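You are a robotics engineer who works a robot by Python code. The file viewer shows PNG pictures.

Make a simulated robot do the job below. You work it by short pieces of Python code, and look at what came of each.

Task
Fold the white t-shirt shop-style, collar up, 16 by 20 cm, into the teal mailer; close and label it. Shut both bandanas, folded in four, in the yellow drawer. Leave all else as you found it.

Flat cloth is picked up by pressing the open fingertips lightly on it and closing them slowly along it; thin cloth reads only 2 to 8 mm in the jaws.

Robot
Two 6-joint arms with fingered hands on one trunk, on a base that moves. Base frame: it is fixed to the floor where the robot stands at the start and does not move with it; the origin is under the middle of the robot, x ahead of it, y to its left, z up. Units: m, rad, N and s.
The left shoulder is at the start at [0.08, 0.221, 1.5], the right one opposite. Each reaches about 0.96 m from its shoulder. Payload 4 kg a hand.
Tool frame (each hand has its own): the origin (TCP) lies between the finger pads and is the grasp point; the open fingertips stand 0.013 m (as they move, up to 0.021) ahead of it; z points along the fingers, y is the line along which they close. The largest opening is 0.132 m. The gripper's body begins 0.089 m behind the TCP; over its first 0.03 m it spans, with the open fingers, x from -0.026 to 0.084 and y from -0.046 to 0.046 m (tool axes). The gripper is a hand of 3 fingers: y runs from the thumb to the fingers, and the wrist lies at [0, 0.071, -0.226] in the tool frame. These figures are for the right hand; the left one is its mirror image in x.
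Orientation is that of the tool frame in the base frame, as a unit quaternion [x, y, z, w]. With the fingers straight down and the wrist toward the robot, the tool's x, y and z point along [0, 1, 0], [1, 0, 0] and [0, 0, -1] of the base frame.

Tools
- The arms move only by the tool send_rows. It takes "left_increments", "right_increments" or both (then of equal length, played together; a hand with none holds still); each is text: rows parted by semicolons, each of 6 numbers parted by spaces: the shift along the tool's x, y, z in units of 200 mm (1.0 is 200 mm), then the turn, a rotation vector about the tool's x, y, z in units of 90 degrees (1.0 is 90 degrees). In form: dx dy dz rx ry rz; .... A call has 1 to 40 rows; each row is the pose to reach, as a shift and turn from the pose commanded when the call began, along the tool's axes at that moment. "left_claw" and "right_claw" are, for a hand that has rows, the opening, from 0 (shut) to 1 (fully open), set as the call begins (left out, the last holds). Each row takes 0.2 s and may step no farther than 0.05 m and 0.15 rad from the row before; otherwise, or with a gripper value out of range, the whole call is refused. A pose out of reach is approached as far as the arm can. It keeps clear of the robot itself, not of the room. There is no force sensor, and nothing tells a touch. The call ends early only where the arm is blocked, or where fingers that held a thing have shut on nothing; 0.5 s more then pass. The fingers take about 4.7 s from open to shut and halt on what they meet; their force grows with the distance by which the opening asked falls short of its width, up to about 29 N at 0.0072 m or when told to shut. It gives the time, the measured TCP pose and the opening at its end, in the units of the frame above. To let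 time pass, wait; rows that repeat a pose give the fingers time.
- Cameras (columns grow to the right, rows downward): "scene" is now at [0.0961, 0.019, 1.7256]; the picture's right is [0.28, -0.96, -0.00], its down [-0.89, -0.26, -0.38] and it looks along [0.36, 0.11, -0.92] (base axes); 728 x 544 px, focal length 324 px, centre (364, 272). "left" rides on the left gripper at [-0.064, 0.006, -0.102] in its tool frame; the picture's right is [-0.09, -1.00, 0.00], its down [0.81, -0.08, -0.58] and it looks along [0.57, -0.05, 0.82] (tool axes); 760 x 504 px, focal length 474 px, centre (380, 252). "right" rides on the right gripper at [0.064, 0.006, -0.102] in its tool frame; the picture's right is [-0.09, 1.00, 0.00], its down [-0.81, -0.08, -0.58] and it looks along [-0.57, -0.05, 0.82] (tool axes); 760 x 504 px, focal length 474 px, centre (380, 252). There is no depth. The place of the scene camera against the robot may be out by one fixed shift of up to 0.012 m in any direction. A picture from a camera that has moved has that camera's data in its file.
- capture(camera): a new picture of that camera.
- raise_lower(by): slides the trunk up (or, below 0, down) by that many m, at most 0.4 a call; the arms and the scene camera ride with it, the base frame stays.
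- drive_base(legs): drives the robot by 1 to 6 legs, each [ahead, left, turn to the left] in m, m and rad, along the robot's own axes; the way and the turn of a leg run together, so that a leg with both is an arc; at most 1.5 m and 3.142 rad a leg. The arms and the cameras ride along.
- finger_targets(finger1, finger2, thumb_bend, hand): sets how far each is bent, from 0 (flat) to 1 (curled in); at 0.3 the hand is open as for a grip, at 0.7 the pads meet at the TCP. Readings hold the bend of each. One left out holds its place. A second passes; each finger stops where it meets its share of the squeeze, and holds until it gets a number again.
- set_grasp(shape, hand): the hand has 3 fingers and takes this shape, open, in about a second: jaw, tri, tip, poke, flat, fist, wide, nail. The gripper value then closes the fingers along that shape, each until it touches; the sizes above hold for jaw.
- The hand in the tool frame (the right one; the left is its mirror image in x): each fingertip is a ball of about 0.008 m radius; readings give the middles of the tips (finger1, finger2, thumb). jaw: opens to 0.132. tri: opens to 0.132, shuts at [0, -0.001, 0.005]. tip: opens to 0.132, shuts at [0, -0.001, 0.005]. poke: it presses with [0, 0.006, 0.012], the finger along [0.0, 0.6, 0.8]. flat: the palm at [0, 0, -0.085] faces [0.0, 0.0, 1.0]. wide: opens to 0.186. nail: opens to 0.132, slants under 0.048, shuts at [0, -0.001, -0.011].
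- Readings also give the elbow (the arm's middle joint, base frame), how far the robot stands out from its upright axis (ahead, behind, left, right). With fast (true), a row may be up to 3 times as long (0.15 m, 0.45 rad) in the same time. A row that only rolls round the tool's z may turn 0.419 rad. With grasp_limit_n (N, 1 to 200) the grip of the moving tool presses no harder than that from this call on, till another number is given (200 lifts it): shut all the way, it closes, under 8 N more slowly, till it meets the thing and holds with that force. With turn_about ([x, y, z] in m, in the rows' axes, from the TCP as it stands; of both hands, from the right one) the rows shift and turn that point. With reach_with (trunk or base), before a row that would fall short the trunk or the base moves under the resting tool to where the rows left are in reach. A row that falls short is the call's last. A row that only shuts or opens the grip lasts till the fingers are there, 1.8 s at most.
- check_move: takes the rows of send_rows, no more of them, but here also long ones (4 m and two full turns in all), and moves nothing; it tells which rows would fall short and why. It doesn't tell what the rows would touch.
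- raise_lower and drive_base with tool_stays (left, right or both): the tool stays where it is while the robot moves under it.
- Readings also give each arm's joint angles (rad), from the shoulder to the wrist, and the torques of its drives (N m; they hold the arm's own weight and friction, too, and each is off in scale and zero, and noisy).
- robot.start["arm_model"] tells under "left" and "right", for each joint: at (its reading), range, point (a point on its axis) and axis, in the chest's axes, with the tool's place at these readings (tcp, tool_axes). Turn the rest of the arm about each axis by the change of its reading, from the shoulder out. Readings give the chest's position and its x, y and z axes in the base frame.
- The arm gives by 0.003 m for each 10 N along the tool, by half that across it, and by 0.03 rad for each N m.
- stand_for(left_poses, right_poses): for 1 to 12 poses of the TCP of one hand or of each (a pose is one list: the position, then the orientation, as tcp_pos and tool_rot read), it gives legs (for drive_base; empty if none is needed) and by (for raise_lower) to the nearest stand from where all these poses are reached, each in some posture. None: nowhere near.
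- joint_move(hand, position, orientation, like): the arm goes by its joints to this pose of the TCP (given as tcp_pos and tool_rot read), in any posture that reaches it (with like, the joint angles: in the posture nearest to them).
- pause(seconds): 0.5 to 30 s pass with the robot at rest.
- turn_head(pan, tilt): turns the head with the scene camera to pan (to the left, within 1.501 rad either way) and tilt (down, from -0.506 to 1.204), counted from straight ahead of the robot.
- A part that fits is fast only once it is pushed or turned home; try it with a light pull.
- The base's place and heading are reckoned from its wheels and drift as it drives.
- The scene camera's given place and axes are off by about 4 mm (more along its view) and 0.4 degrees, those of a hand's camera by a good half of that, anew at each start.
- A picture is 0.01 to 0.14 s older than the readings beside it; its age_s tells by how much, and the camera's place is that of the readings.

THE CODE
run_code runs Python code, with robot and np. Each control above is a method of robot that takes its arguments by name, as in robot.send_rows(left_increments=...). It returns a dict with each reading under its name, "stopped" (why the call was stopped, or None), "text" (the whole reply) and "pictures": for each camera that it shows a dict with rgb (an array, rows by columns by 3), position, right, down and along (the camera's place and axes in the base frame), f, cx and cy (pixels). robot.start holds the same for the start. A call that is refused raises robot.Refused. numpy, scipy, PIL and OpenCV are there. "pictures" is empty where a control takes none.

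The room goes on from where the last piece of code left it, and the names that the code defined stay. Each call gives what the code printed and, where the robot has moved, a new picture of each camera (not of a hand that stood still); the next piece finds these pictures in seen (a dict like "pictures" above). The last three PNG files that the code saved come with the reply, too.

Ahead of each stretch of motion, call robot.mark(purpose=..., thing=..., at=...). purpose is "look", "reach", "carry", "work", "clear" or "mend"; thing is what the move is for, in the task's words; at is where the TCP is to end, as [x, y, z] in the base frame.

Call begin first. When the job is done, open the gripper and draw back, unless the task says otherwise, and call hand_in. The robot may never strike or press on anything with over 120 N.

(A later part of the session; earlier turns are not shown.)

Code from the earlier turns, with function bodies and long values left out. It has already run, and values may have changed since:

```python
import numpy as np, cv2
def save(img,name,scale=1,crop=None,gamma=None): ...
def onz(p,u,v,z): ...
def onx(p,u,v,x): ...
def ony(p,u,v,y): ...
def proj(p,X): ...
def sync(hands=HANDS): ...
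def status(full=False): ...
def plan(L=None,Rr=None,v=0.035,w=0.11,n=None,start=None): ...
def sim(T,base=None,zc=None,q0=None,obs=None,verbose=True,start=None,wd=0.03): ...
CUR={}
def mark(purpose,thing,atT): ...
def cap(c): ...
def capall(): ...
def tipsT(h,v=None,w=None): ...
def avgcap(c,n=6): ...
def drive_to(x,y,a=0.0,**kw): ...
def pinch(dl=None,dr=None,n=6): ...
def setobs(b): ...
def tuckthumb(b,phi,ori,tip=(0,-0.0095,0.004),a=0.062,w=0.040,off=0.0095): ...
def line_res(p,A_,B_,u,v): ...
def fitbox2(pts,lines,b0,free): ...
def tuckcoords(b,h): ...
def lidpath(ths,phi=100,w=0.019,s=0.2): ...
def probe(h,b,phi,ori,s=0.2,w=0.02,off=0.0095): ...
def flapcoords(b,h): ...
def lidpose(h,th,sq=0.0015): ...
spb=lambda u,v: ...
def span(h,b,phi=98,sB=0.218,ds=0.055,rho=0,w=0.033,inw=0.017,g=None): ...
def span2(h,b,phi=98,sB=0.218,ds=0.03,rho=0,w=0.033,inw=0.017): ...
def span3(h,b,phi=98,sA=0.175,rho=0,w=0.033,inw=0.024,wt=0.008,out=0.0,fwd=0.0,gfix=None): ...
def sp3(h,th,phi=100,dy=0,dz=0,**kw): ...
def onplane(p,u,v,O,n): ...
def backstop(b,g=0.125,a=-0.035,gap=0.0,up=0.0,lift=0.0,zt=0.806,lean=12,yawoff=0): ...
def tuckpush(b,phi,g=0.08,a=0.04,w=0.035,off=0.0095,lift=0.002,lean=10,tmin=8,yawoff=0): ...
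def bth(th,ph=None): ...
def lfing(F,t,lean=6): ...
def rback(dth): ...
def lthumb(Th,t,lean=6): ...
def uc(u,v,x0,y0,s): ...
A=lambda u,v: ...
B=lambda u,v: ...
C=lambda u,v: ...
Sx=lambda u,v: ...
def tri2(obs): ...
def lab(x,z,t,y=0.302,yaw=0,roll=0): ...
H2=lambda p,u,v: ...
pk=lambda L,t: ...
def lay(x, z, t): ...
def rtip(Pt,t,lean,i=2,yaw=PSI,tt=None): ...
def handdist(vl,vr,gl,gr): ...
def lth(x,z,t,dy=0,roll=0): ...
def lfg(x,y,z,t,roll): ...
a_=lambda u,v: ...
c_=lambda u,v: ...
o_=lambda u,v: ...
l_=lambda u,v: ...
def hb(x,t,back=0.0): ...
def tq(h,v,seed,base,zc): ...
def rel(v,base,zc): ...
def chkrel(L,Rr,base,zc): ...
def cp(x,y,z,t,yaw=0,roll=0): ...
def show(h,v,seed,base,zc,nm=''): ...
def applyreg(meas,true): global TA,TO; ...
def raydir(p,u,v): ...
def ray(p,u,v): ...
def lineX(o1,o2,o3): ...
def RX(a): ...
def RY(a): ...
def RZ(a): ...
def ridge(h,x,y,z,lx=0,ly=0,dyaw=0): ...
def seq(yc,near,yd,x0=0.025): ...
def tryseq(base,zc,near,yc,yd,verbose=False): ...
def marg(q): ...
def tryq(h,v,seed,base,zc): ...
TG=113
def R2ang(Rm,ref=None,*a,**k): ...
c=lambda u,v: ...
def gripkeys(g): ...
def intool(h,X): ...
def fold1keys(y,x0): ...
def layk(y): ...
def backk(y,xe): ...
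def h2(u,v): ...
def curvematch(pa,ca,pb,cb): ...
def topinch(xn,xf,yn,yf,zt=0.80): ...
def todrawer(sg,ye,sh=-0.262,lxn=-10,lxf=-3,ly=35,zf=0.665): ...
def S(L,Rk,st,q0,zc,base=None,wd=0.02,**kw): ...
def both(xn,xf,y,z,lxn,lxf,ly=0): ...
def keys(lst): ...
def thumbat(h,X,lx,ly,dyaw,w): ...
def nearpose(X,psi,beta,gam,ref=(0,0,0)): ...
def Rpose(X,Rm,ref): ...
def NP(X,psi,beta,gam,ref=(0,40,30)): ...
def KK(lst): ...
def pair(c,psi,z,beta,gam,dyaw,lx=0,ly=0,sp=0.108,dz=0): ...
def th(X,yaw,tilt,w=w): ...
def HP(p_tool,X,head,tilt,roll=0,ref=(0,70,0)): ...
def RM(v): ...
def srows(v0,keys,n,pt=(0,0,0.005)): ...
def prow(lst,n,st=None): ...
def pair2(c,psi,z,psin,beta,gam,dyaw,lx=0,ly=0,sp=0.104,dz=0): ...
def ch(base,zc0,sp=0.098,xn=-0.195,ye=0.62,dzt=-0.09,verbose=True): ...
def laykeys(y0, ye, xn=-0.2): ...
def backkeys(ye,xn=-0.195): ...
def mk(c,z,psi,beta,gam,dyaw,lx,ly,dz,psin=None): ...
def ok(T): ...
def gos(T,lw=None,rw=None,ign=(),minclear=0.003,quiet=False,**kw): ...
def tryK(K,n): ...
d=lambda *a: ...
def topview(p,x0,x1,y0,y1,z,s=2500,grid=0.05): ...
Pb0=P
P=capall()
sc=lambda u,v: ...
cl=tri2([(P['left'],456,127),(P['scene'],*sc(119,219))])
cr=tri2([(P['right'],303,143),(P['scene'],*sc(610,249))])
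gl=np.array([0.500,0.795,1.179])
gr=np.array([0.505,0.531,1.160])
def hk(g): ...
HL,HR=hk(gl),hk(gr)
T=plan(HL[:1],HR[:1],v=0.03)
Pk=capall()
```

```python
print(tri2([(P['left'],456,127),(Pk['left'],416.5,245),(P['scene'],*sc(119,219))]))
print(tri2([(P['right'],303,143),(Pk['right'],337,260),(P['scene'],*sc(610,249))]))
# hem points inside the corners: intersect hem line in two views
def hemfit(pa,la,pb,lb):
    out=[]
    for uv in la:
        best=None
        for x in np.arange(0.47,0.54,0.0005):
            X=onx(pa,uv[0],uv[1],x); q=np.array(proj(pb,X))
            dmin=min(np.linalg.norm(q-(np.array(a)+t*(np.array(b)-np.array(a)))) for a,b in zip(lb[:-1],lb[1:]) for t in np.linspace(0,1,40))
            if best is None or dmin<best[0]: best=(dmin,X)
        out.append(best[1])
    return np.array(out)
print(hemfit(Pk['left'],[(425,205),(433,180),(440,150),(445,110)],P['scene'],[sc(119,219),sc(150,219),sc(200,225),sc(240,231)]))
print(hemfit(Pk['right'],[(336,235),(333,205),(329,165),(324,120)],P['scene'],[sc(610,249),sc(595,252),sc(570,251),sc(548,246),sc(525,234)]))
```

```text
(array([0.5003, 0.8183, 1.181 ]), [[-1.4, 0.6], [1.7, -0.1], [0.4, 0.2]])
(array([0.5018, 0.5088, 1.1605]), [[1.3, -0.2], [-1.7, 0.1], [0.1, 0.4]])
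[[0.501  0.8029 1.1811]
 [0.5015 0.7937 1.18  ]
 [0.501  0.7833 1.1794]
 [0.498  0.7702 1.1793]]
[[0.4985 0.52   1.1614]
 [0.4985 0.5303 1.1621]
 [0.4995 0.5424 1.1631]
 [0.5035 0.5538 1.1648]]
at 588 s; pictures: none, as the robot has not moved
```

```python
gl=np.array([0.501,0.795,1.180]); gr=np.array([0.499,0.532,1.162])
HL,HR=hk(gl),hk(gr)
T={'left':srows(CUR['left'],HL[1:],[2,2,2]),'right':srows(CUR['right'],HR[1:],[2,2,2])}
gos(T)
P=capall()
print(tipsT('left'),tipsT('right'))
```

```text
rows 6
  left {'err': 0.0, 'marg': 0.712, 'dq': 0.133, 'j4': 0.747, 'at': (1, 4)} q [-0.15  0.75  0.    0.97 -0.31 -0.47  0.32]
  right {'err': 0.0, 'marg': 0.666, 'dq': 0.113, 'j4': 0.701, 'at': (1, 4)} q [-0.14  0.74  0.    0.94 -0.33 -0.43  0.34]
  clear {'rail': (0.07, 5, 'left', 'f')}
left T [0.4816 0.7953 1.2161] [ -0.6 112.8  -0.4] err mm [-0.8  0.3  0.1] w 0.0509 bend [0.55, 0.55, 0.55]
right T [0.4803 0.5334 1.1988] [ -0.4 113.   -0.3] err mm [-0.1  1.4  0.8] w 0.0499 bend [0.55, 0.55, 0.55]
t 589.6 base T [-0.4558  0.666 ] 0.0007 chest z 1.4293
[[0.4738 0.7833 1.248 ]
 [0.4732 0.8075 1.2475]
 [0.4983 0.7959 1.1869]] [[0.4714 0.5449 1.2312]
 [0.4729 0.5214 1.2304]
 [0.4969 0.5329 1.169 ]]
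at 590 s; pictures: scene, right, left
```

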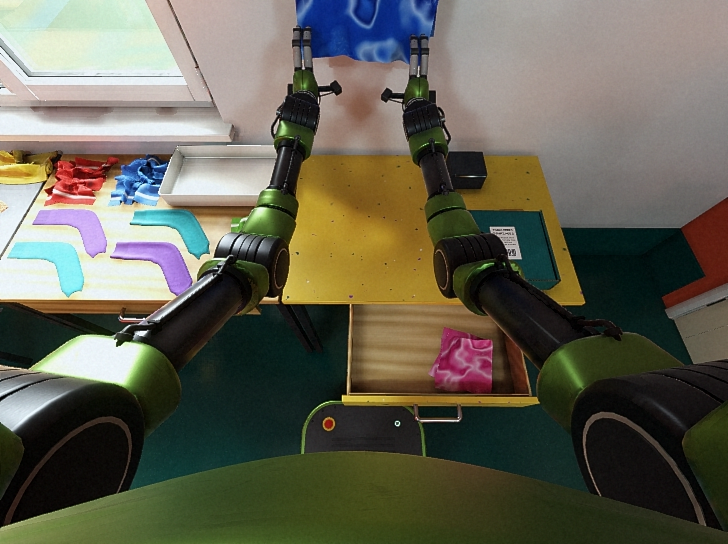

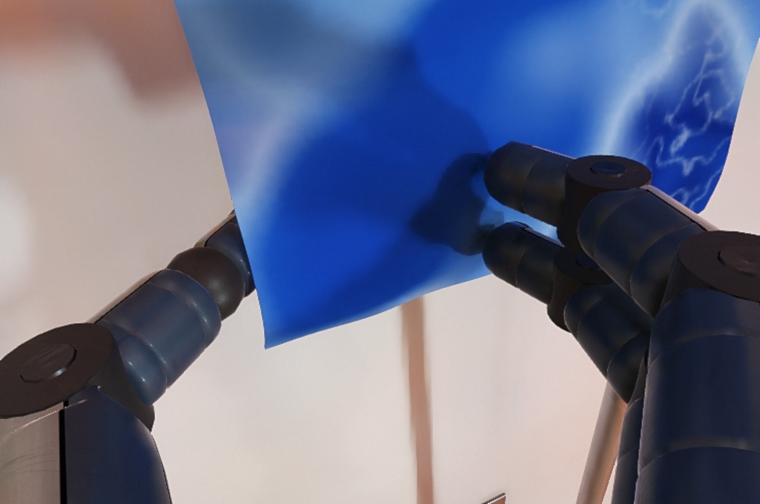

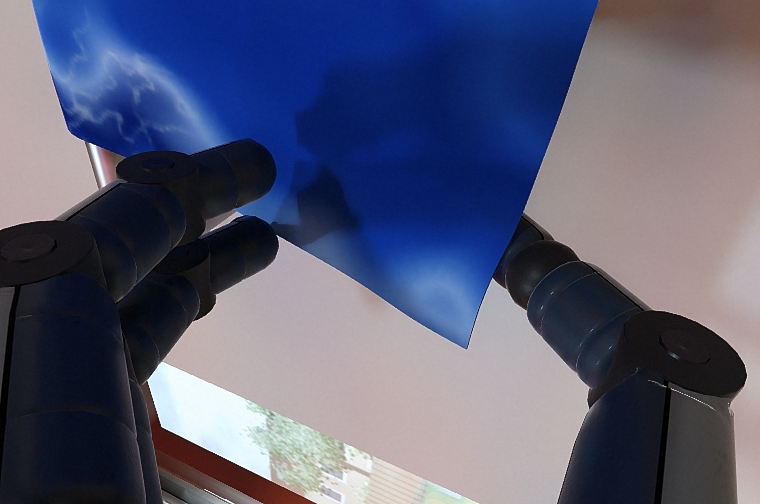

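```python
pinch([-0.002,0,-0.013],[-0.002,0,-0.013],n=7)
mark('carry','blue bandana',cp(0.42,0.53,1.18,110))
T=plan([cp(0.42,0.797,1.188,110)],[cp(0.42,0.530,1.178,110)],v=0.025)
gos(T)
P=capall()
```

```text
left T [0.4799 0.7956 1.2031] [ -0.5 112.9  -0.5] err mm [-0.5  0.6  0.1] w 0.0 bend [0.69, 0.7, 0.7]
right T [0.479  0.5332 1.1853] [ -0.4 113.   -0.3] err mm [0.6 1.2 0.3] w 0.0 bend [0.71, 0.71, 0.7]
t 592.5 base T [-0.4557  0.666 ] 0.0007 chest z 1.4293
left gap mm [15.2 13.5]
right gap mm [10.9 11.8]
rows 4
  left {'err': 0.0, 'marg': 0.996, 'dq': 0.121, 'j4': 1.031, 'at': (0, 4)} q [-0.16  0.52  0.    1.31 -0.25 -0.64  0.26]
  right {'err': 0.0, 'marg': 0.967, 'dq': 0.126, 'j4': 1.002, 'at': (0, 4)} q [-0.15  0.52  0.    1.3  -0.25 -0.61  0.26]
  clear {}
left T [0.4146 0.7977 1.1861] [ -0.3 110.   -0.3] err mm [-0.7  0.7 -0.2] w 0.0 bend [0.72, 0.72, 0.7]
right T [0.4153 0.5311 1.177 ] [ -0.4 109.9  -0.2] err mm [-0.   1.1  0.7] w 0.0 bend [0.72, 0.72, 0.7]
t 594.9 base T [-0.4557  0.666 ] 0.0007 chest z 1.4293
at 596 s; pictures: scene, right, left
```

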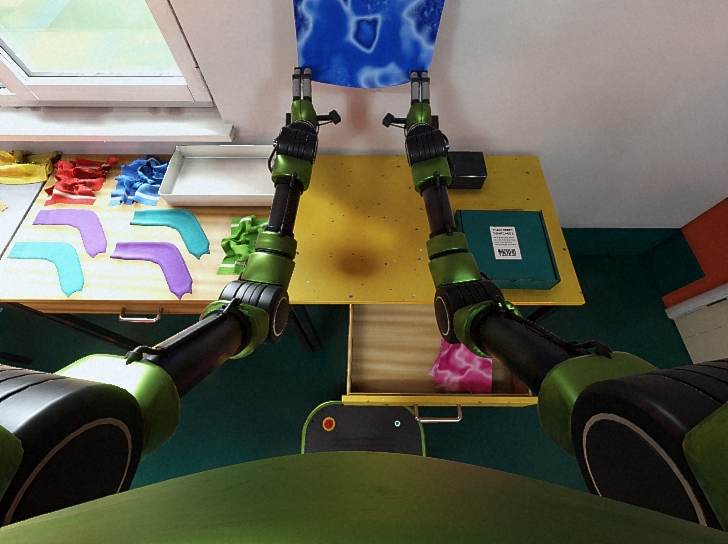

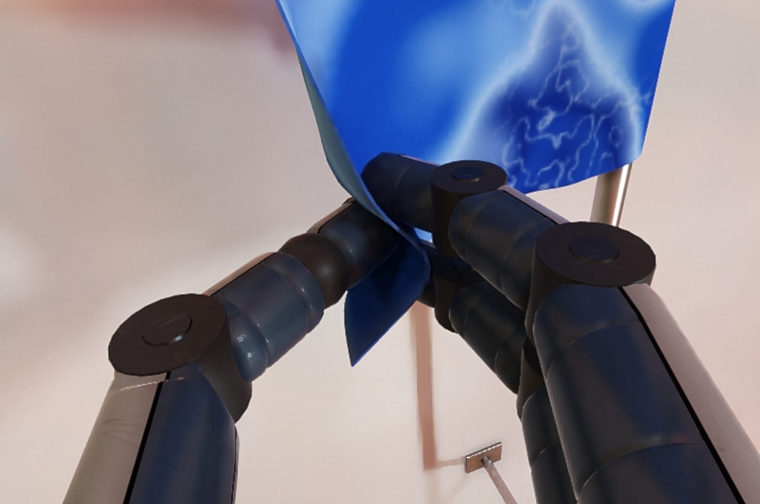

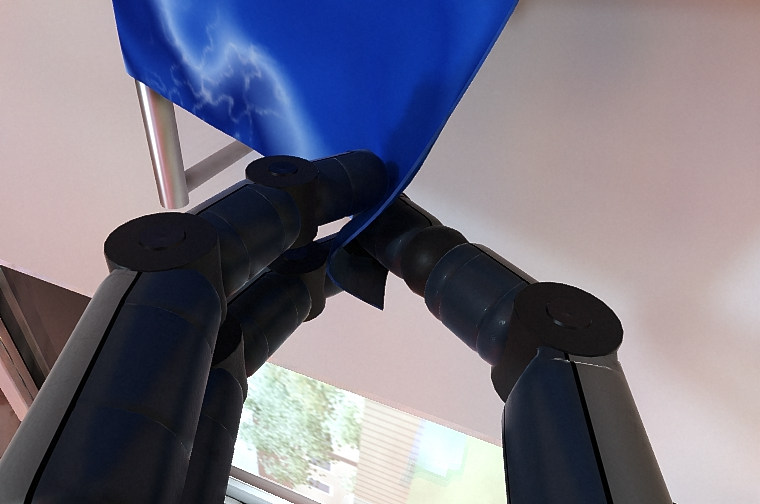

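```python
import linecache
yL,yR=0.767,0.485
T=plan([cp(0.33,0.797,1.185,106),cp(0.24,0.79,1.18,103)],[cp(0.33,0.522,1.185,106),cp(0.24,0.510,1.18,103)],v=0.025)
q,res,m=sim(T,wd=0); print(ok(T))
st={h:T[h][-1].copy() for h in T}
for h in st: st[h][0]-=0.075
base=np.array([-0.53,0.66,0])
ks_=lambda y:[cp(0.05,y,1.14,98),cp(-0.02,y,1.09,95),cp(-0.015,y,1.015,92),cp(0.05,y,1.0,88),cp(0.095,y,0.98,83),cp(0.185,y,0.875,65),cp(0.0,y,0.788,50)]
for zc in (1.429,1.40,1.37):
    print(zc); T2=plan(ks_(yL),ks_(yR),start=st); sim(T2,base=base,start=st,q0=q,wd=0,zc=zc); chkrel(ks_(yL),ks_(yR),base,zc)
```

```text
rows 9
  left {'err': 0.0, 'marg': 0.555, 'dq': 0.103, 'j4': 1.378, 'at': (8, 4)} q [-0.25  0.09  0.    2.01 -0.26 -1.03  0.25]
  right {'err': 0.0, 'marg': 0.535, 'dq': 0.11, 'j4': 1.365, 'at': (8, 4)} q [-0.17  0.07  0.    2.03 -0.18 -1.02  0.18]
  clear {}
True
1.429
rows 23
  left {'err': 0.0, 'marg': 0.245, 'dq': 0.156, 'j4': 1.319, 'at': (5, 4)} q [-0.34 -0.11  0.    1.62 -0.06 -1.35  0.35]
  right {'err': 0.0, 'marg': 0.197, 'dq': 0.155, 'j4': 1.365, 'at': (5, 4)} q [-0.15 -0.15  0.    1.66 -0.03 -1.34  0.15]
  clear {'dleft': (0.077, 22, 'left', 'th')}
every row is in reach
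left fingertips at the last pose, as now bent (base frame): [[0.299, 0.629, 0.791], [0.296, 0.653, 0.789], [0.292, 0.64, 0.786]]
right fingertips at the last pose, as now bent (base frame): [[0.335, 0.374, 0.79], [0.338, 0.35, 0.79], [0.33, 0.361, 0.786]]
1.4
rows 23
  left {'err': 0.0, 'marg': 0.177, 'dq': 0.151, 'j4': 1.412, 'at': (5, 4)} q [-0.34 -0.12  0.    1.71 -0.06 -1.43  0.35]
  right {'err': 0.0, 'marg': 0.127, 'dq': 0.15, 'j4': 1.456, 'at': (5, 4)} q [-0.15 -0.16  0.    1.75 -0.03 -1.42  0.15]
  clear {'dleft': (0.077, 22, 'left', 'th')}
every row is in reach
left fingertips at the last pose, as now bent (base frame): [[0.299, 0.629, 0.82], [0.296, 0.653, 0.818], [0.292, 0.64, 0.815]]
right fingertips at the last pose, as now bent (base frame): [[0.335, 0.374, 0.819], [0.338, 0.35, 0.819], [0.331, 0.361, 0.815]]
1.37
rows 23
  left {'err': 0.0, 'marg': 0.112, 'dq': 0.147, 'j4': 1.497, 'at': (5, 4)} q [-0.34 -0.12  0.    1.8  -0.06 -1.52  0.34]
  right {'err': 0.0, 'marg': 0.059, 'dq': 0.147, 'j4': 1.54, 'at': (5, 4)} q [-0.15 -0.16  0.    1.84 -0.03 -1.51  0.15]
  clear {'dleft': (0.077, 22, 'left', 'th')}
every row is in reach
left fingertips at the last pose, as now bent (base frame): [[0.299, 0.629, 0.85], [0.296, 0.653, 0.848], [0.292, 0.64, 0.845]]
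right fingertips at the last pose, as now bent (base frame): [[0.335, 0.374, 0.849], [0.338, 0.35, 0.849], [0.331, 0.361, 0.845]]
at 596 s; pictures: scene
```

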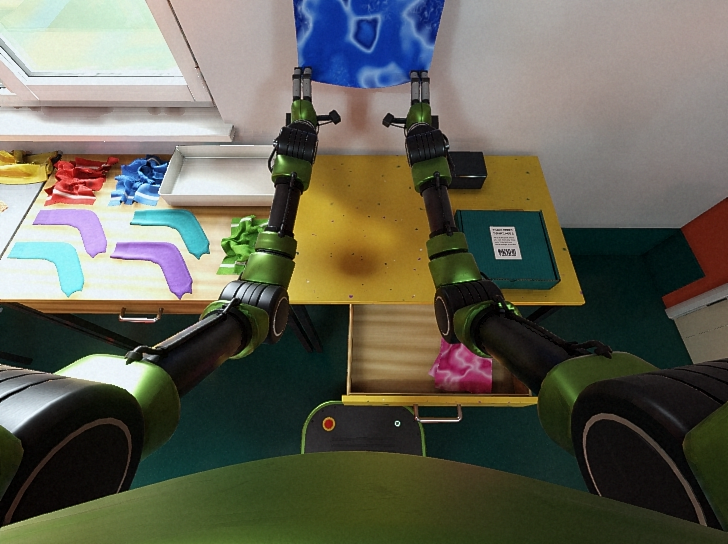

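```python
mark('carry','blue bandana',cp(0.165,0.51,1.18,103))
gos(T,quiet=True)
drive_to(-0.53,0.66,0.0)
sync()
P=capall()
save(P['scene']['rgb'],'s.png',4,crop=(260,60,480,260))
```

```text
left T [0.2347 0.7908 1.179 ] [  0.1 103.1   0.1] err mm [-0.4  0.8  0.1] w 0.0 bend [0.72, 0.72, 0.7]
right T [0.2353 0.5112 1.1802] [ -1.1 102.9  -0.8] err mm [0.1 1.2 1.3] w 0.0 bend [0.72, 0.72, 0.7]
t 598.8 base T [-0.4557  0.666 ] 0.0027 chest z 1.4293
left T [0.1626 0.7835 1.1786] [  1.1 102.9   1.1] err mm [0. 0. 0.] w 0.0 bend [0.72, 0.72, 0.7]
right T [0.1624 0.5038 1.1796] [ -0.3 102.8  -0.1] err mm [0. 0. 0.] w 0.0 bend [0.72, 0.72, 0.7]
t 601.2 base T [-0.5289  0.6613] 0.0017 chest z 1.4293
at 603 s; pictures: scene, right, left, s.png
```

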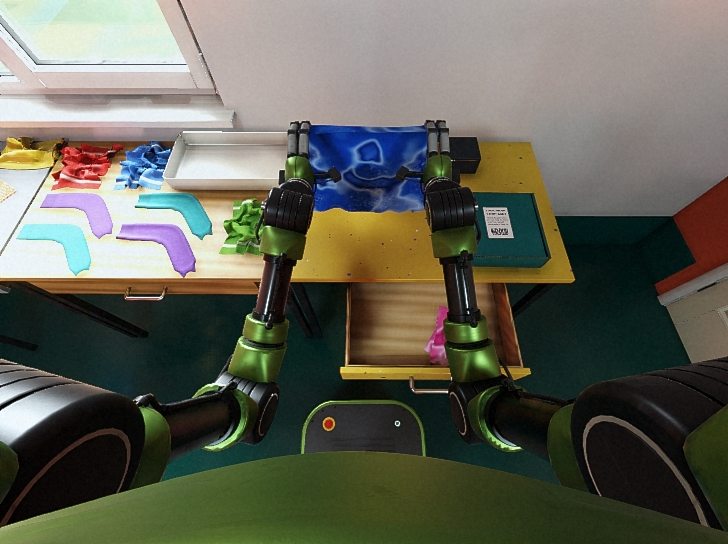

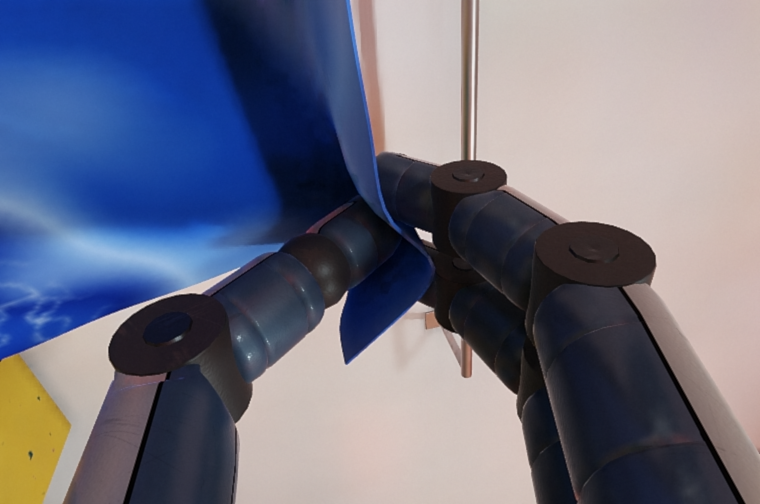

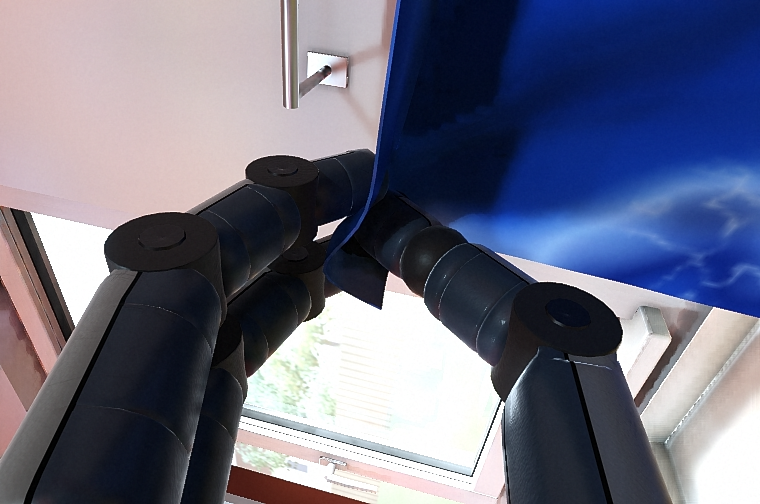

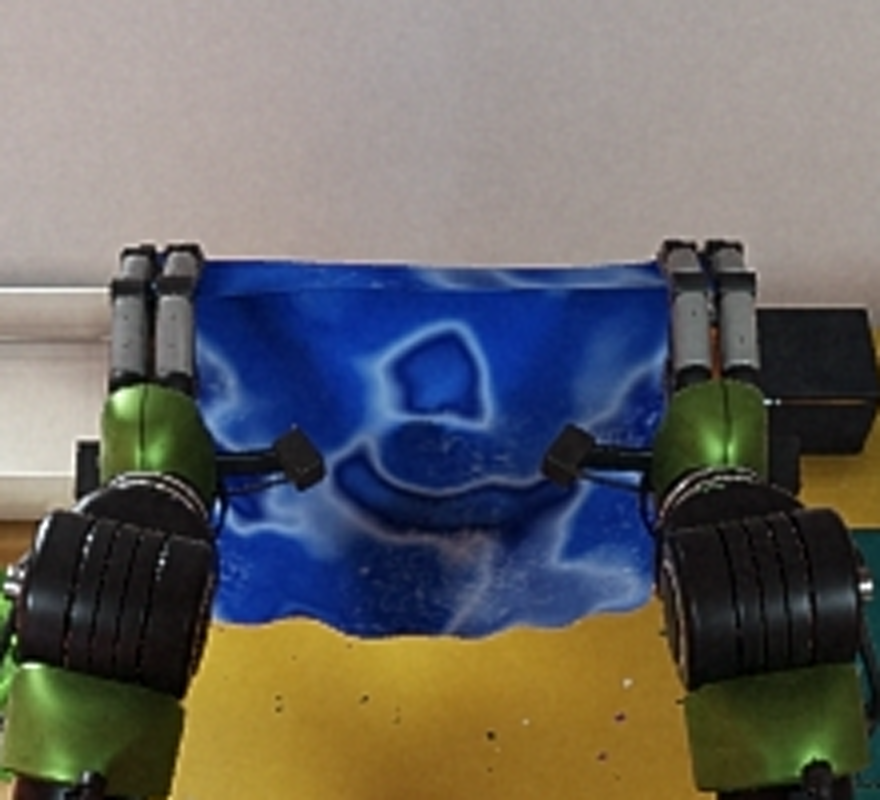

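```python
s2=lambda u,v:(260+(u+0.5)/4-0.5,60+(v+0.5)/4-0.5)
for x in (0.165,0.18,0.195):
    print(x,[np.round(onx(P['scene'],*s2(*uv),x),3) for uv in [(220,622),(300,617),(400,637),(470,637),(560,628),(650,603)]])
print('flap', [np.round(onz(P['scene'],*s2(*uv),1.178),3) for uv in [(205,259),(205,297),(430,265),(430,289),(660,261),(660,289)]])
print(tipsT('left'),tipsT('right'))
Ph=P
```

```text
0.165 [array([0.165, 0.8  , 0.87 ]), array([0.165, 0.74 , 0.876]), array([0.165, 0.666, 0.85 ]), array([0.165, 0.612, 0.85 ]), array([0.165, 0.545, 0.86 ]), array([0.165, 0.481, 0.89 ])]
0.18 [array([0.18 , 0.804, 0.851]), array([0.18 , 0.742, 0.856]), array([0.18 , 0.666, 0.83 ]), array([0.18 , 0.611, 0.829]), array([0.18 , 0.542, 0.84 ]), array([0.18 , 0.477, 0.871])]
0.195 [array([0.195, 0.807, 0.831]), array([0.195, 0.744, 0.836]), array([0.195, 0.666, 0.81 ]), array([0.195, 0.61 , 0.809]), array([0.195, 0.539, 0.82 ]), array([0.195, 0.473, 0.851])]
flap [array([0.175, 0.767, 1.178]), array([0.145, 0.765, 1.178]), array([0.169, 0.646, 1.178]), array([0.151, 0.646, 1.178]), array([0.171, 0.522, 1.178]), array([0.15 , 0.524, 1.178])]
[[0.1669 0.7722 1.1833]
 [0.1682 0.7958 1.1814]
 [0.1672 0.783  1.1755]] [[0.1671 0.5149 1.183 ]
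 [0.1687 0.4911 1.183 ]
 [0.1676 0.5041 1.1753]]
at 603 s; pictures: none, as the robot has not moved
```

```python
yL,yR=0.767,0.487
mark('carry','blue bandana',cp(-0.03,yR,1.11,97))
T=plan([cp(0.06,0.775,1.145,100),cp(-0.03,yL,1.11,97)],[cp(0.06,0.495,1.145,100),cp(-0.03,yR,1.11,97)],v=0.025)
gos(T)
P=capall(); P['scene']=avgcap('scene',4)
save(P['scene']['rgb'],'s.png',5,crop=(270,160,470,320))
```

```text
rows 10
  left {'err': 0.0, 'marg': 0.215, 'dq': 0.063, 'j4': 2.037, 'at': (9, 4)} q [-0.57 -0.43  0.    2.35 -0.53 -1.08  0.61]
  right {'err': 0.0, 'marg': 0.163, 'dq': 0.073, 'j4': 2.064, 'at': (9, 4)} q [-0.26 -0.51  0.    2.4  -0.27 -0.93  0.31]
  clear {}
left T [-0.0356  0.7669  1.1092] [-1.9 97.2 -1.8] err mm [-0.7 -0.1 -0.2] w 0.0 bend [0.72, 0.72, 0.7]
right T [-0.0351  0.4872  1.1087] [-0.1 97.3  0. ] err mm [-0.1  0.2 -0.7] w 0.0 bend [0.72, 0.72, 0.7]
t 608.1 base T [-0.529   0.6613] 0.0017 chest z 1.4293
at 610 s; pictures: scene, right, left, s.png
```

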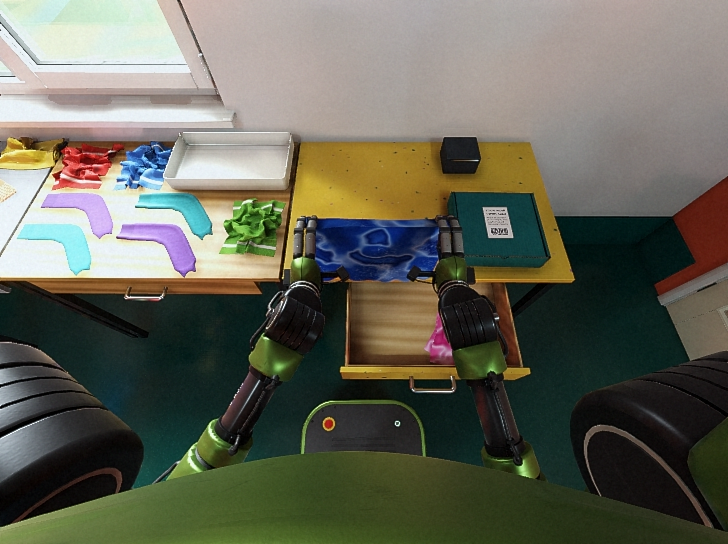

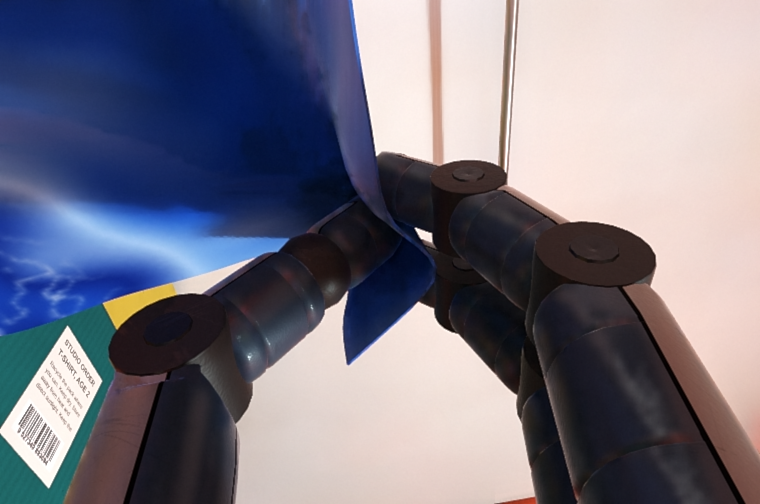

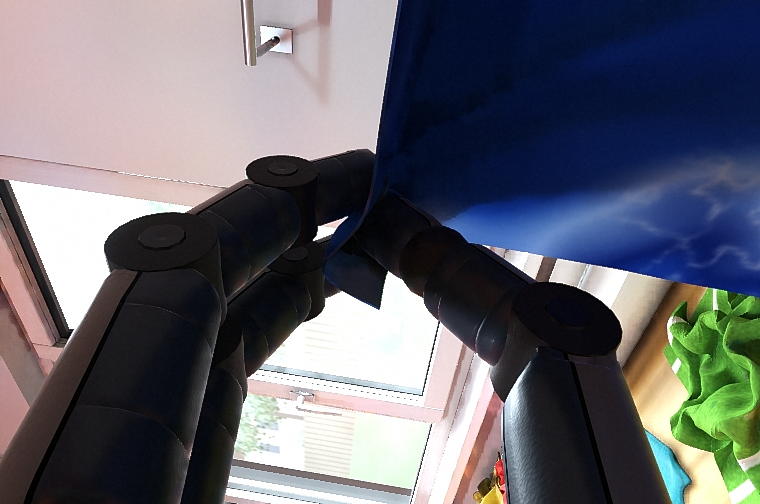

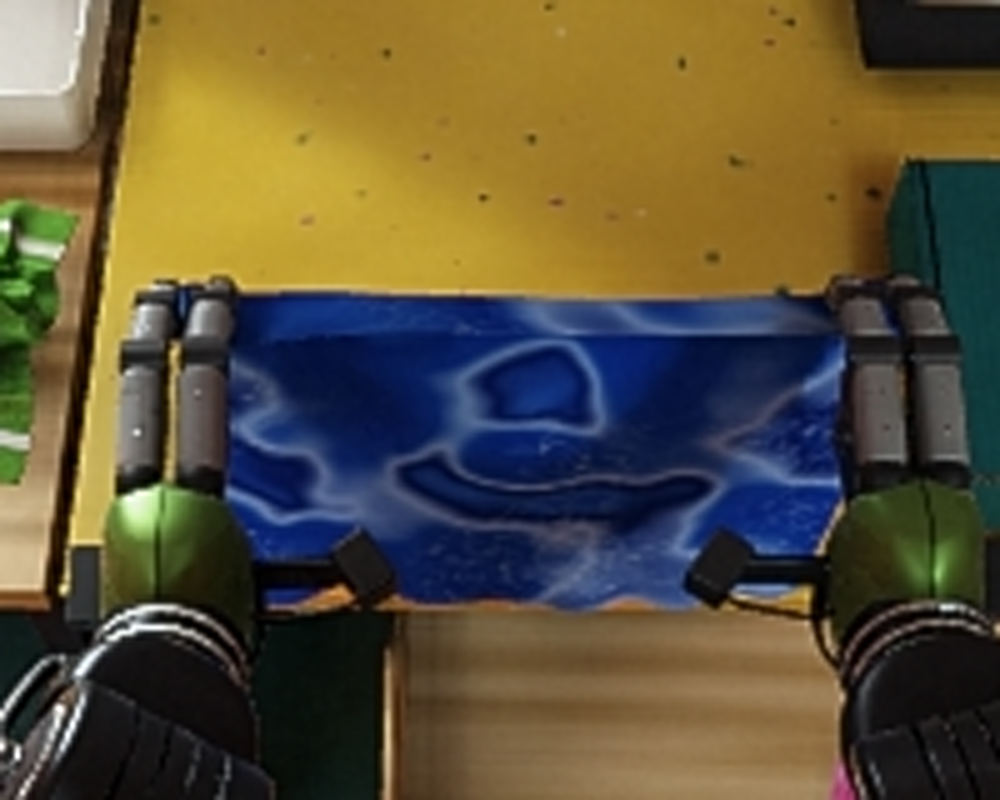

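```python
s3=lambda u,v:(270+(u+0.5)/5-0.5,160+(v+0.5)/5-0.5)
dd=np.array([-0.1975,-0.0166,-0.0700])
for a,b in [((440,637),(575,608)),((220,622),(275,603)),((300,617),(345,588)),((400,637),(470,600)),((445,528),(520,528))]:
    best=min(((np.linalg.norm((onz(Ph['scene'],*s2(*a),z)+dd-onz(P['scene'],*s3(*b),z+dd[2]))[:1]),z) for z in np.arange(0.78,1.1,0.001)))
    print(a,np.round(onz(Ph['scene'],*s2(*a),best[1])+dd,3),np.round(onz(P['scene'],*s3(*b),best[1]+dd[2]),3))
print(tipsT('left'),tipsT('right'))
print([np.round(onz(P['scene'],*s3(*uv),1.108),3) for uv in [(240,292),(240,342),(540,296),(540,335),(830,298),(830,336)]])
```

```text
(440, 637) [0.019 0.617 0.71 ] [0.021 0.587 0.71 ]
(220, 622) [0.008 0.793 0.747] [0.008 0.776 0.747]
(300, 617) [0.028 0.732 0.726] [0.028 0.735 0.726]
(400, 637) [0.019 0.65  0.71 ] [0.027 0.655 0.71 ]
(445, 528) [-0.011  0.616  0.878] [-0.011  0.628  0.878]
[[-0.0308  0.7556  1.1134]
 [-0.0299  0.7792  1.1114]
 [-0.0314  0.7664  1.1056]] [[-0.0301  0.4983  1.1116]
 [-0.0285  0.4745  1.1115]
 [-0.0303  0.4874  1.104 ]]
[array([-0.022,  0.75 ,  1.108]), array([-0.047,  0.749,  1.108]), array([-0.025,  0.626,  1.108]), array([-0.045,  0.626,  1.108]), array([-0.027,  0.505,  1.108]), array([-0.046,  0.507,  1.108])]
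at 610 s; pictures: none, as the robot has not moved
```

```python
k_=lambda y:[cp(-0.042,y,1.085,95),cp(-0.04,y,1.035,92),cp(0.0,y,1.025,90),cp(0.05,y,1.013,87)]
mark('work','blue bandana',k_(yR)[-1])
T=plan(k_(yL),k_(yR),n=[2,3,3,3])
gos(T)
P=capall(); P['scene']=avgcap('scene',4)
save(P['scene']['rgb'],'s.png',6,crop=(280,180,460,320))
```

```text
rows 11
  left {'err': 0.0, 'marg': 0.222, 'dq': 0.053, 'j4': 2.033, 'at': (0, 4)} q [-0.4  -0.23  0.    2.03 -0.33 -1.05  0.45]
  right {'err': 0.0, 'marg': 0.17, 'dq': 0.059, 'j4': 2.078, 'at': (0, 4)} q [-0.17 -0.28  0.    2.08 -0.15 -0.99  0.2 ]
  clear {}
left T [0.0448 0.7665 1.0129] [ 4.4 87.2  4.3] err mm [-0.2 -0.5 -0.4] w 0.0 bend [0.72, 0.72, 0.7]
right T [0.0445 0.4869 1.013 ] [ 1.  87.4  1.1] err mm [-0.5 -0.1 -0.3] w 0.0 bend [0.72, 0.72, 0.7]
t 612.9 base T [-0.529   0.6613] 0.0017 chest z 1.4293
at 614 s; pictures: scene, right, left, s.png
```

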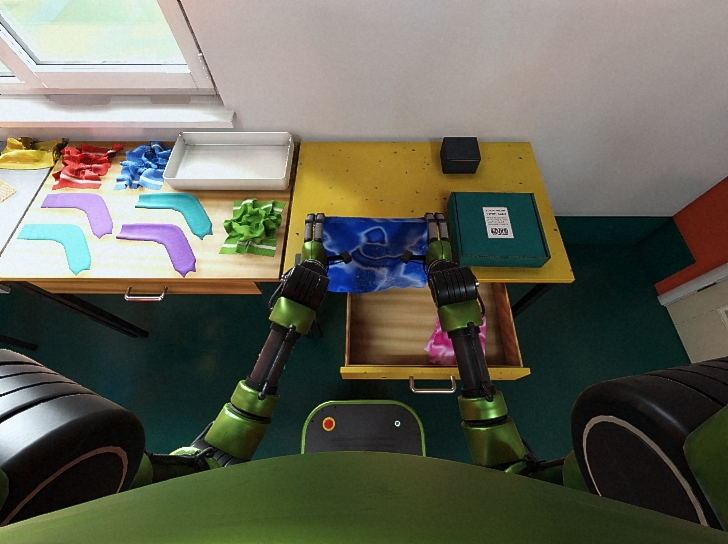

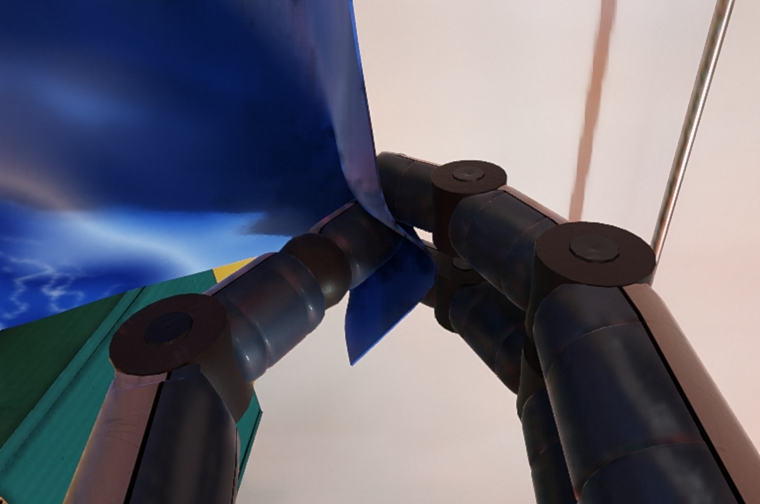

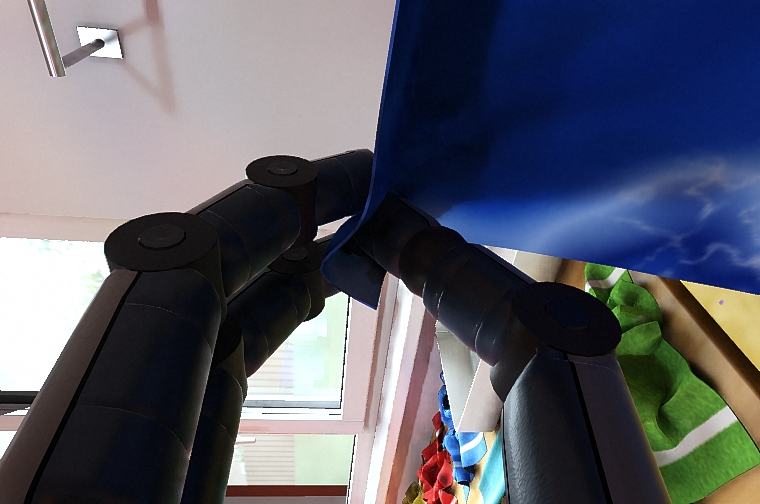

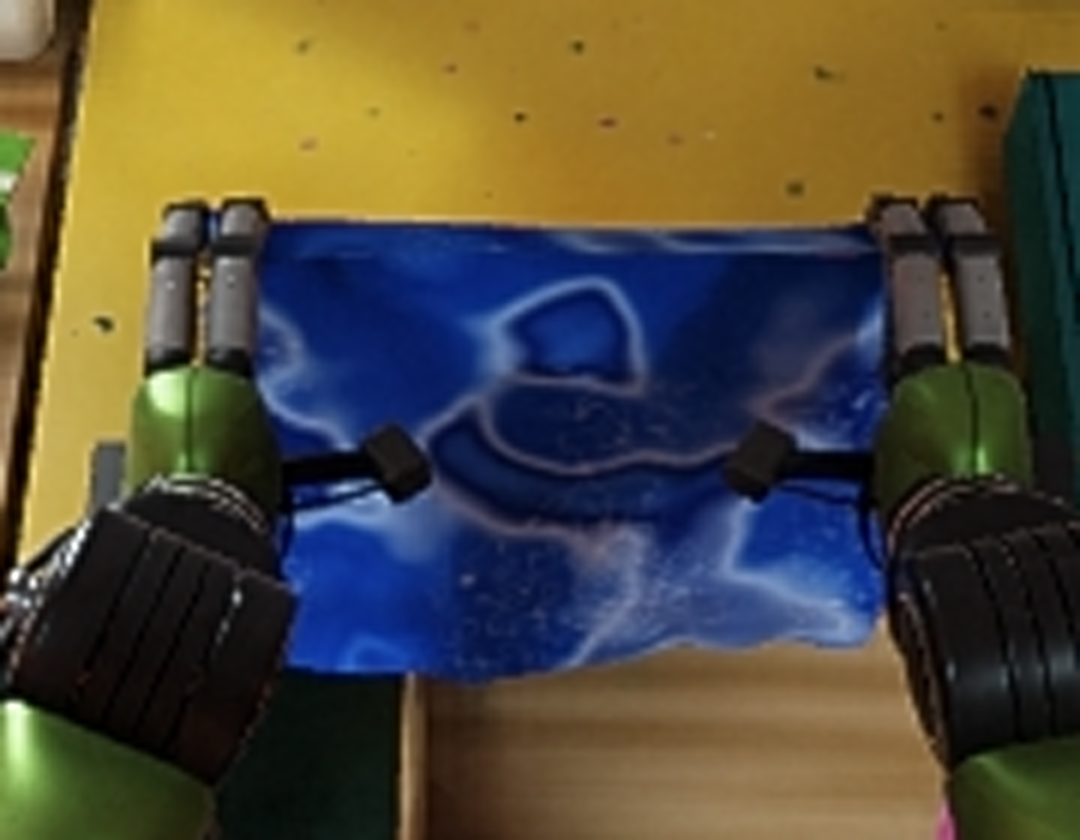

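```python
k_=lambda y:[cp(0.095,y,0.988,83),cp(0.145,y,0.935,74),cp(0.182,y,0.885,66)]
T=plan(k_(yL),k_(yR),n=[3,4,3])
gos(T)
P=capall(); P['scene']=avgcap('scene',4)
save(P['scene']['rgb'],'s.png',6,crop=(280,180,460,320))
```

```text
rows 10
  left {'err': 0.0, 'marg': 0.566, 'dq': 0.103, 'j4': 1.386, 'at': (0, 4)} q [-0.25  0.22  0.    1.39 -0.12 -1.17  0.27]
  right {'err': 0.0, 'marg': 0.521, 'dq': 0.102, 'j4': 1.434, 'at': (0, 4)} q [-0.1   0.18  0.    1.43 -0.05 -1.17  0.11]
  clear {}
left T [0.1774 0.767  0.8873] [ 0.6 66.3  0.5] err mm [0.  0.  0.3] w 0.0 bend [0.71, 0.72, 0.7]
right T [0.1779 0.4871 0.8866] [-0.1 66.2 -0. ] err mm [ 0.4  0.1 -0.4] w 0.0 bend [0.72, 0.72, 0.7]
t 616.4 base T [-0.529   0.6613] 0.0017 chest z 1.4293
at 617 s; pictures: scene, right, left, s.png
```

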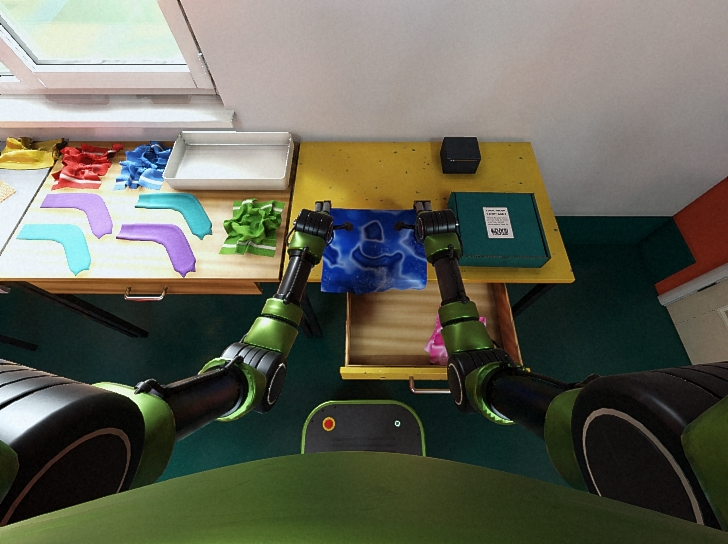

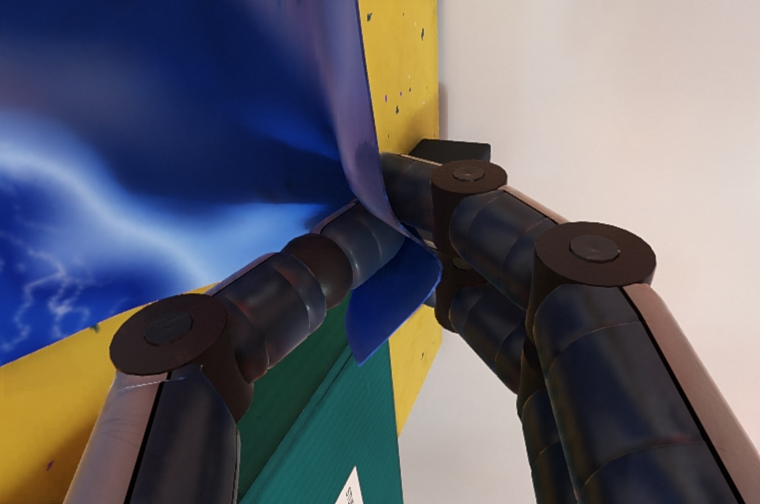

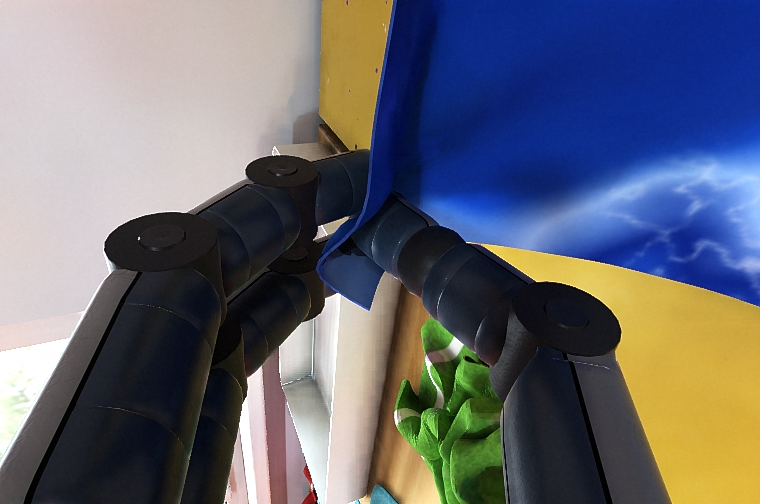

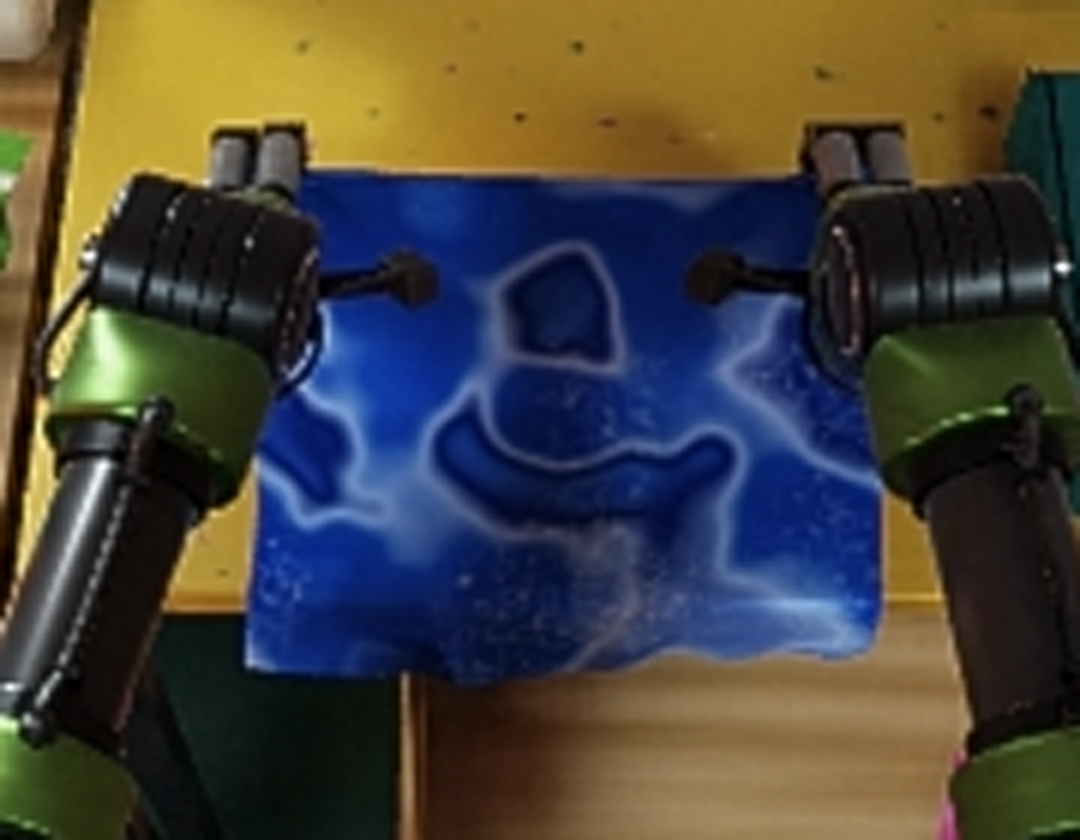

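```python
s4=lambda u,v:(280+(u+0.5)/6-0.5,180+(v+0.5)/6-0.5)
ps=P['scene']
print('table edge px',[(np.array(proj(ps,[0,0.8,z]))-[280,180])*6+2.5 for z in (0.76,0.74)])
print('sides',[np.round(onz(ps,*s4(*uv),0.762),4) for uv in [(251,590),(257,480),(881,590),(880,480)]])
for uv in [(247,665),(350,676),(470,684),(600,674),(680,648),(740,661),(850,660),(872,650)]:
    print(uv,[np.round(onx(ps,*s4(*uv),x),3)[1:] for x in (-0.005,-0.012,-0.02)])
# side edges from the hand cameras
print('L edge',[np.round(ony(P['left'],*uv,0.790),3) for uv in [(470,243),(540,251),(620,265),(700,286),(758,303)]])
print('R edge',[np.round(ony(P['right'],*uv,0.463),3) for uv in [(330,213),(210,285),(110,320),(0,366)]])
# held corner tips by stereo between hand cam and the scene are hidden; use plane y
print('L tip',[np.round(ony(P['left'],371,311,y),3) for y in (0.785,0.79,0.795)], 'R tip',[np.round(ony(P['right'],360,366,y),3) for y in (0.47,0.465,0.46)])
print(tipsT('left'),tipsT('right'))
save(np.hstack([P['left']['rgb'][100:380,250:550],P['right']['rgb'][100:380,250:550]]),'l.png',3,gamma=0.6)
```

```text
table edge px [array([219.4635, 608.4501]), array([224.5158, 624.9819])]
sides [array([0.0094, 0.7842, 0.762 ]), array([0.0737, 0.7843, 0.762 ]), array([0.0068, 0.4621, 0.762 ]), array([0.0712, 0.4565, 0.762 ])]
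(247, 665) [array([0.793, 0.7  ]), array([0.791, 0.716]), array([0.788, 0.734])]
(350, 676) [array([0.739, 0.684]), array([0.737, 0.7  ]), array([0.736, 0.719])]
(470, 684) [array([0.674, 0.672]), array([0.673, 0.688]), array([0.673, 0.707])]
(600, 674) [array([0.603, 0.684]), array([0.604, 0.7  ]), array([0.605, 0.719])]
(680, 648) [array([0.562, 0.718]), array([0.564, 0.733]), array([0.565, 0.751])]
(740, 661) [array([0.528, 0.7  ]), array([0.53 , 0.716]), array([0.533, 0.734])]
(850, 660) [array([0.469, 0.701]), array([0.472, 0.716]), array([0.476, 0.735])]
(872, 650) [array([0.46 , 0.714]), array([0.463, 0.729]), array([0.467, 0.747])]
L edge [array([0.192, 0.79 , 0.84 ]), array([0.18 , 0.79 , 0.818]), array([0.165, 0.79 , 0.795]), array([0.147, 0.79 , 0.777]), array([0.135, 0.79 , 0.765])]
R edge [array([0.22 , 0.463, 0.843]), array([0.17 , 0.463, 0.827]), array([0.147, 0.463, 0.809]), array([0.123, 0.463, 0.794])]
L tip [array([0.166, 0.785, 0.89 ]), array([0.171, 0.79 , 0.887]), array([0.176, 0.795, 0.885])] R tip [array([0.151, 0.47 , 0.891]), array([0.155, 0.465, 0.888]), array([0.158, 0.46 , 0.885])]
[[0.1838 0.7557 0.8885]
 [0.1835 0.7793 0.8863]
 [0.1796 0.7667 0.8834]] [[0.1836 0.4982 0.8865]
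 [0.185  0.4744 0.8856]
 [0.1789 0.4875 0.8815]]
at 617 s; pictures: l.png
```

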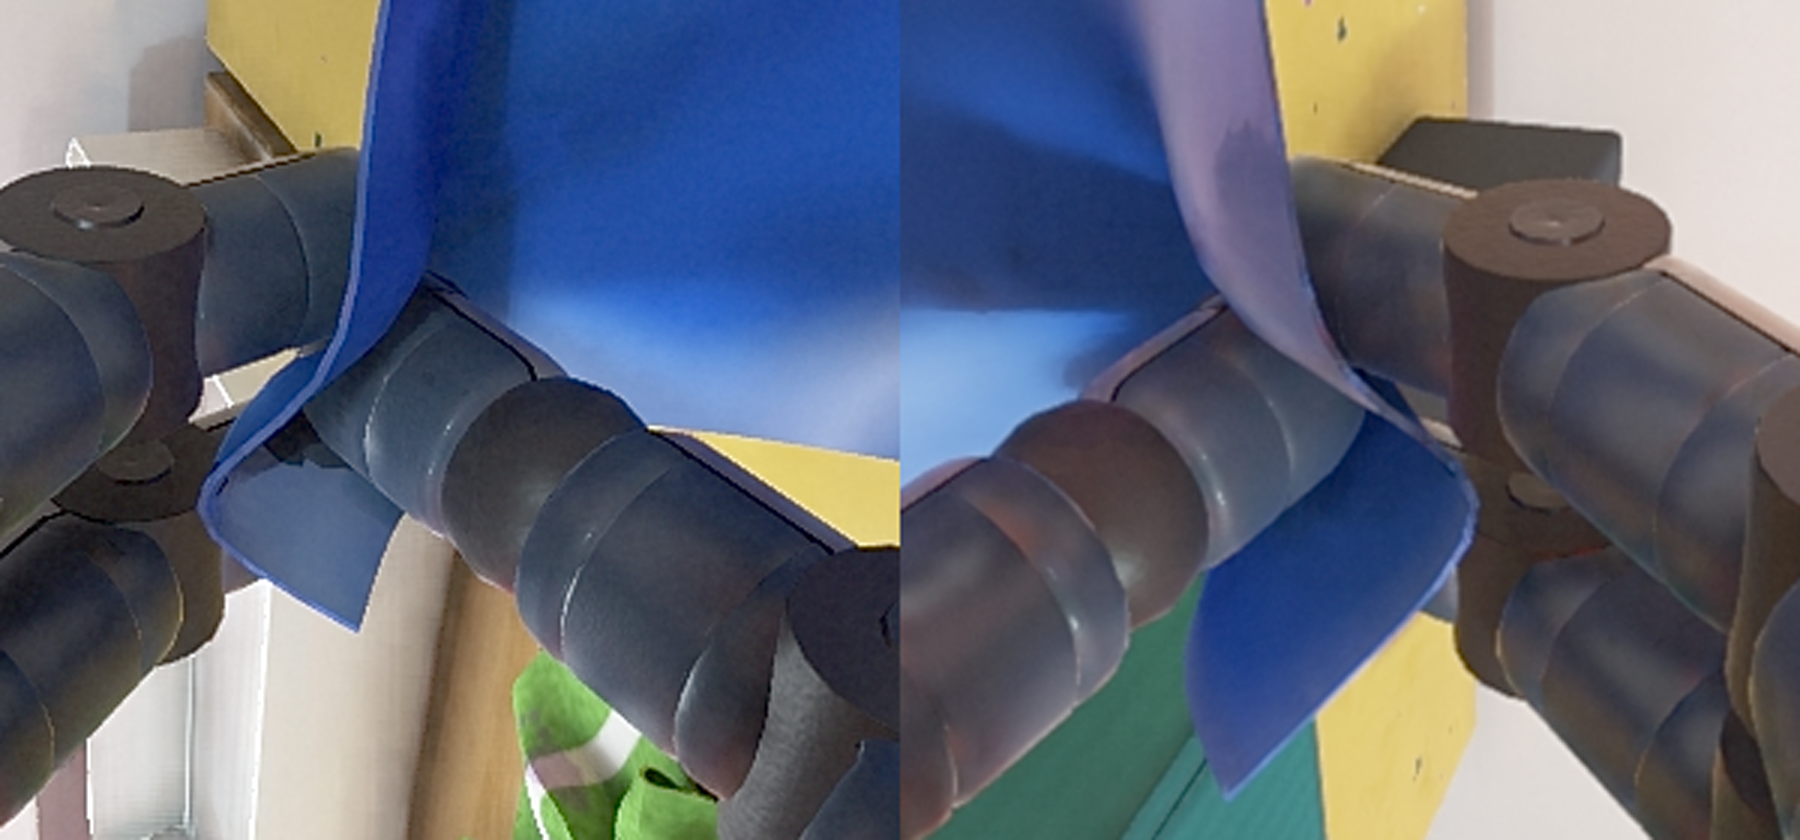

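```python
k_=lambda y,xp:[cp(0.128,y,0.89,65),cp(0.08,y,0.862,60),cp(0.03,y,0.818,54),cp(xp,y,0.787,50)]
T=plan(k_(0.766,-0.012),k_(0.486,-0.004),n=[3,3,3,4])
mark('work','blue bandana',k_(0.486,-0.004)[-1])
gos(T)
P=capall(); P['scene']=avgcap('scene',4)
save(P['scene']['rgb'],'s.png',6,crop=(280,200,460,320))
```

```text
rows 13
  left {'err': 0.0, 'marg': 0.663, 'dq': 0.078, 'j4': 1.439, 'at': (12, 6)} q [-0.37 -0.14  0.    1.64 -0.06 -1.34  0.37]
  right {'err': 0.0, 'marg': 0.674, 'dq': 0.077, 'j4': 1.487, 'at': (12, 6)} q [-0.15 -0.16  0.    1.67 -0.03 -1.33  0.15]
  clear {'dleft': (0.076, 12, 'left', 'th')}
left T [-0.0149  0.765   0.7895] [-0.  50.3  0. ] err mm [ 0.9 -1.  -0.7] w 0.0 bend [0.71, 0.72, 0.7]
right T [-0.0075  0.4858  0.7892] [-0.1 50.3 -0.1] err mm [ 0.3 -0.2 -1. ] w 0.0 bend [0.72, 0.72, 0.7]
t 620.0 base T [-0.529   0.6613] 0.0017 chest z 1.4293
at 620 s; pictures: scene, right, left, s.png
```

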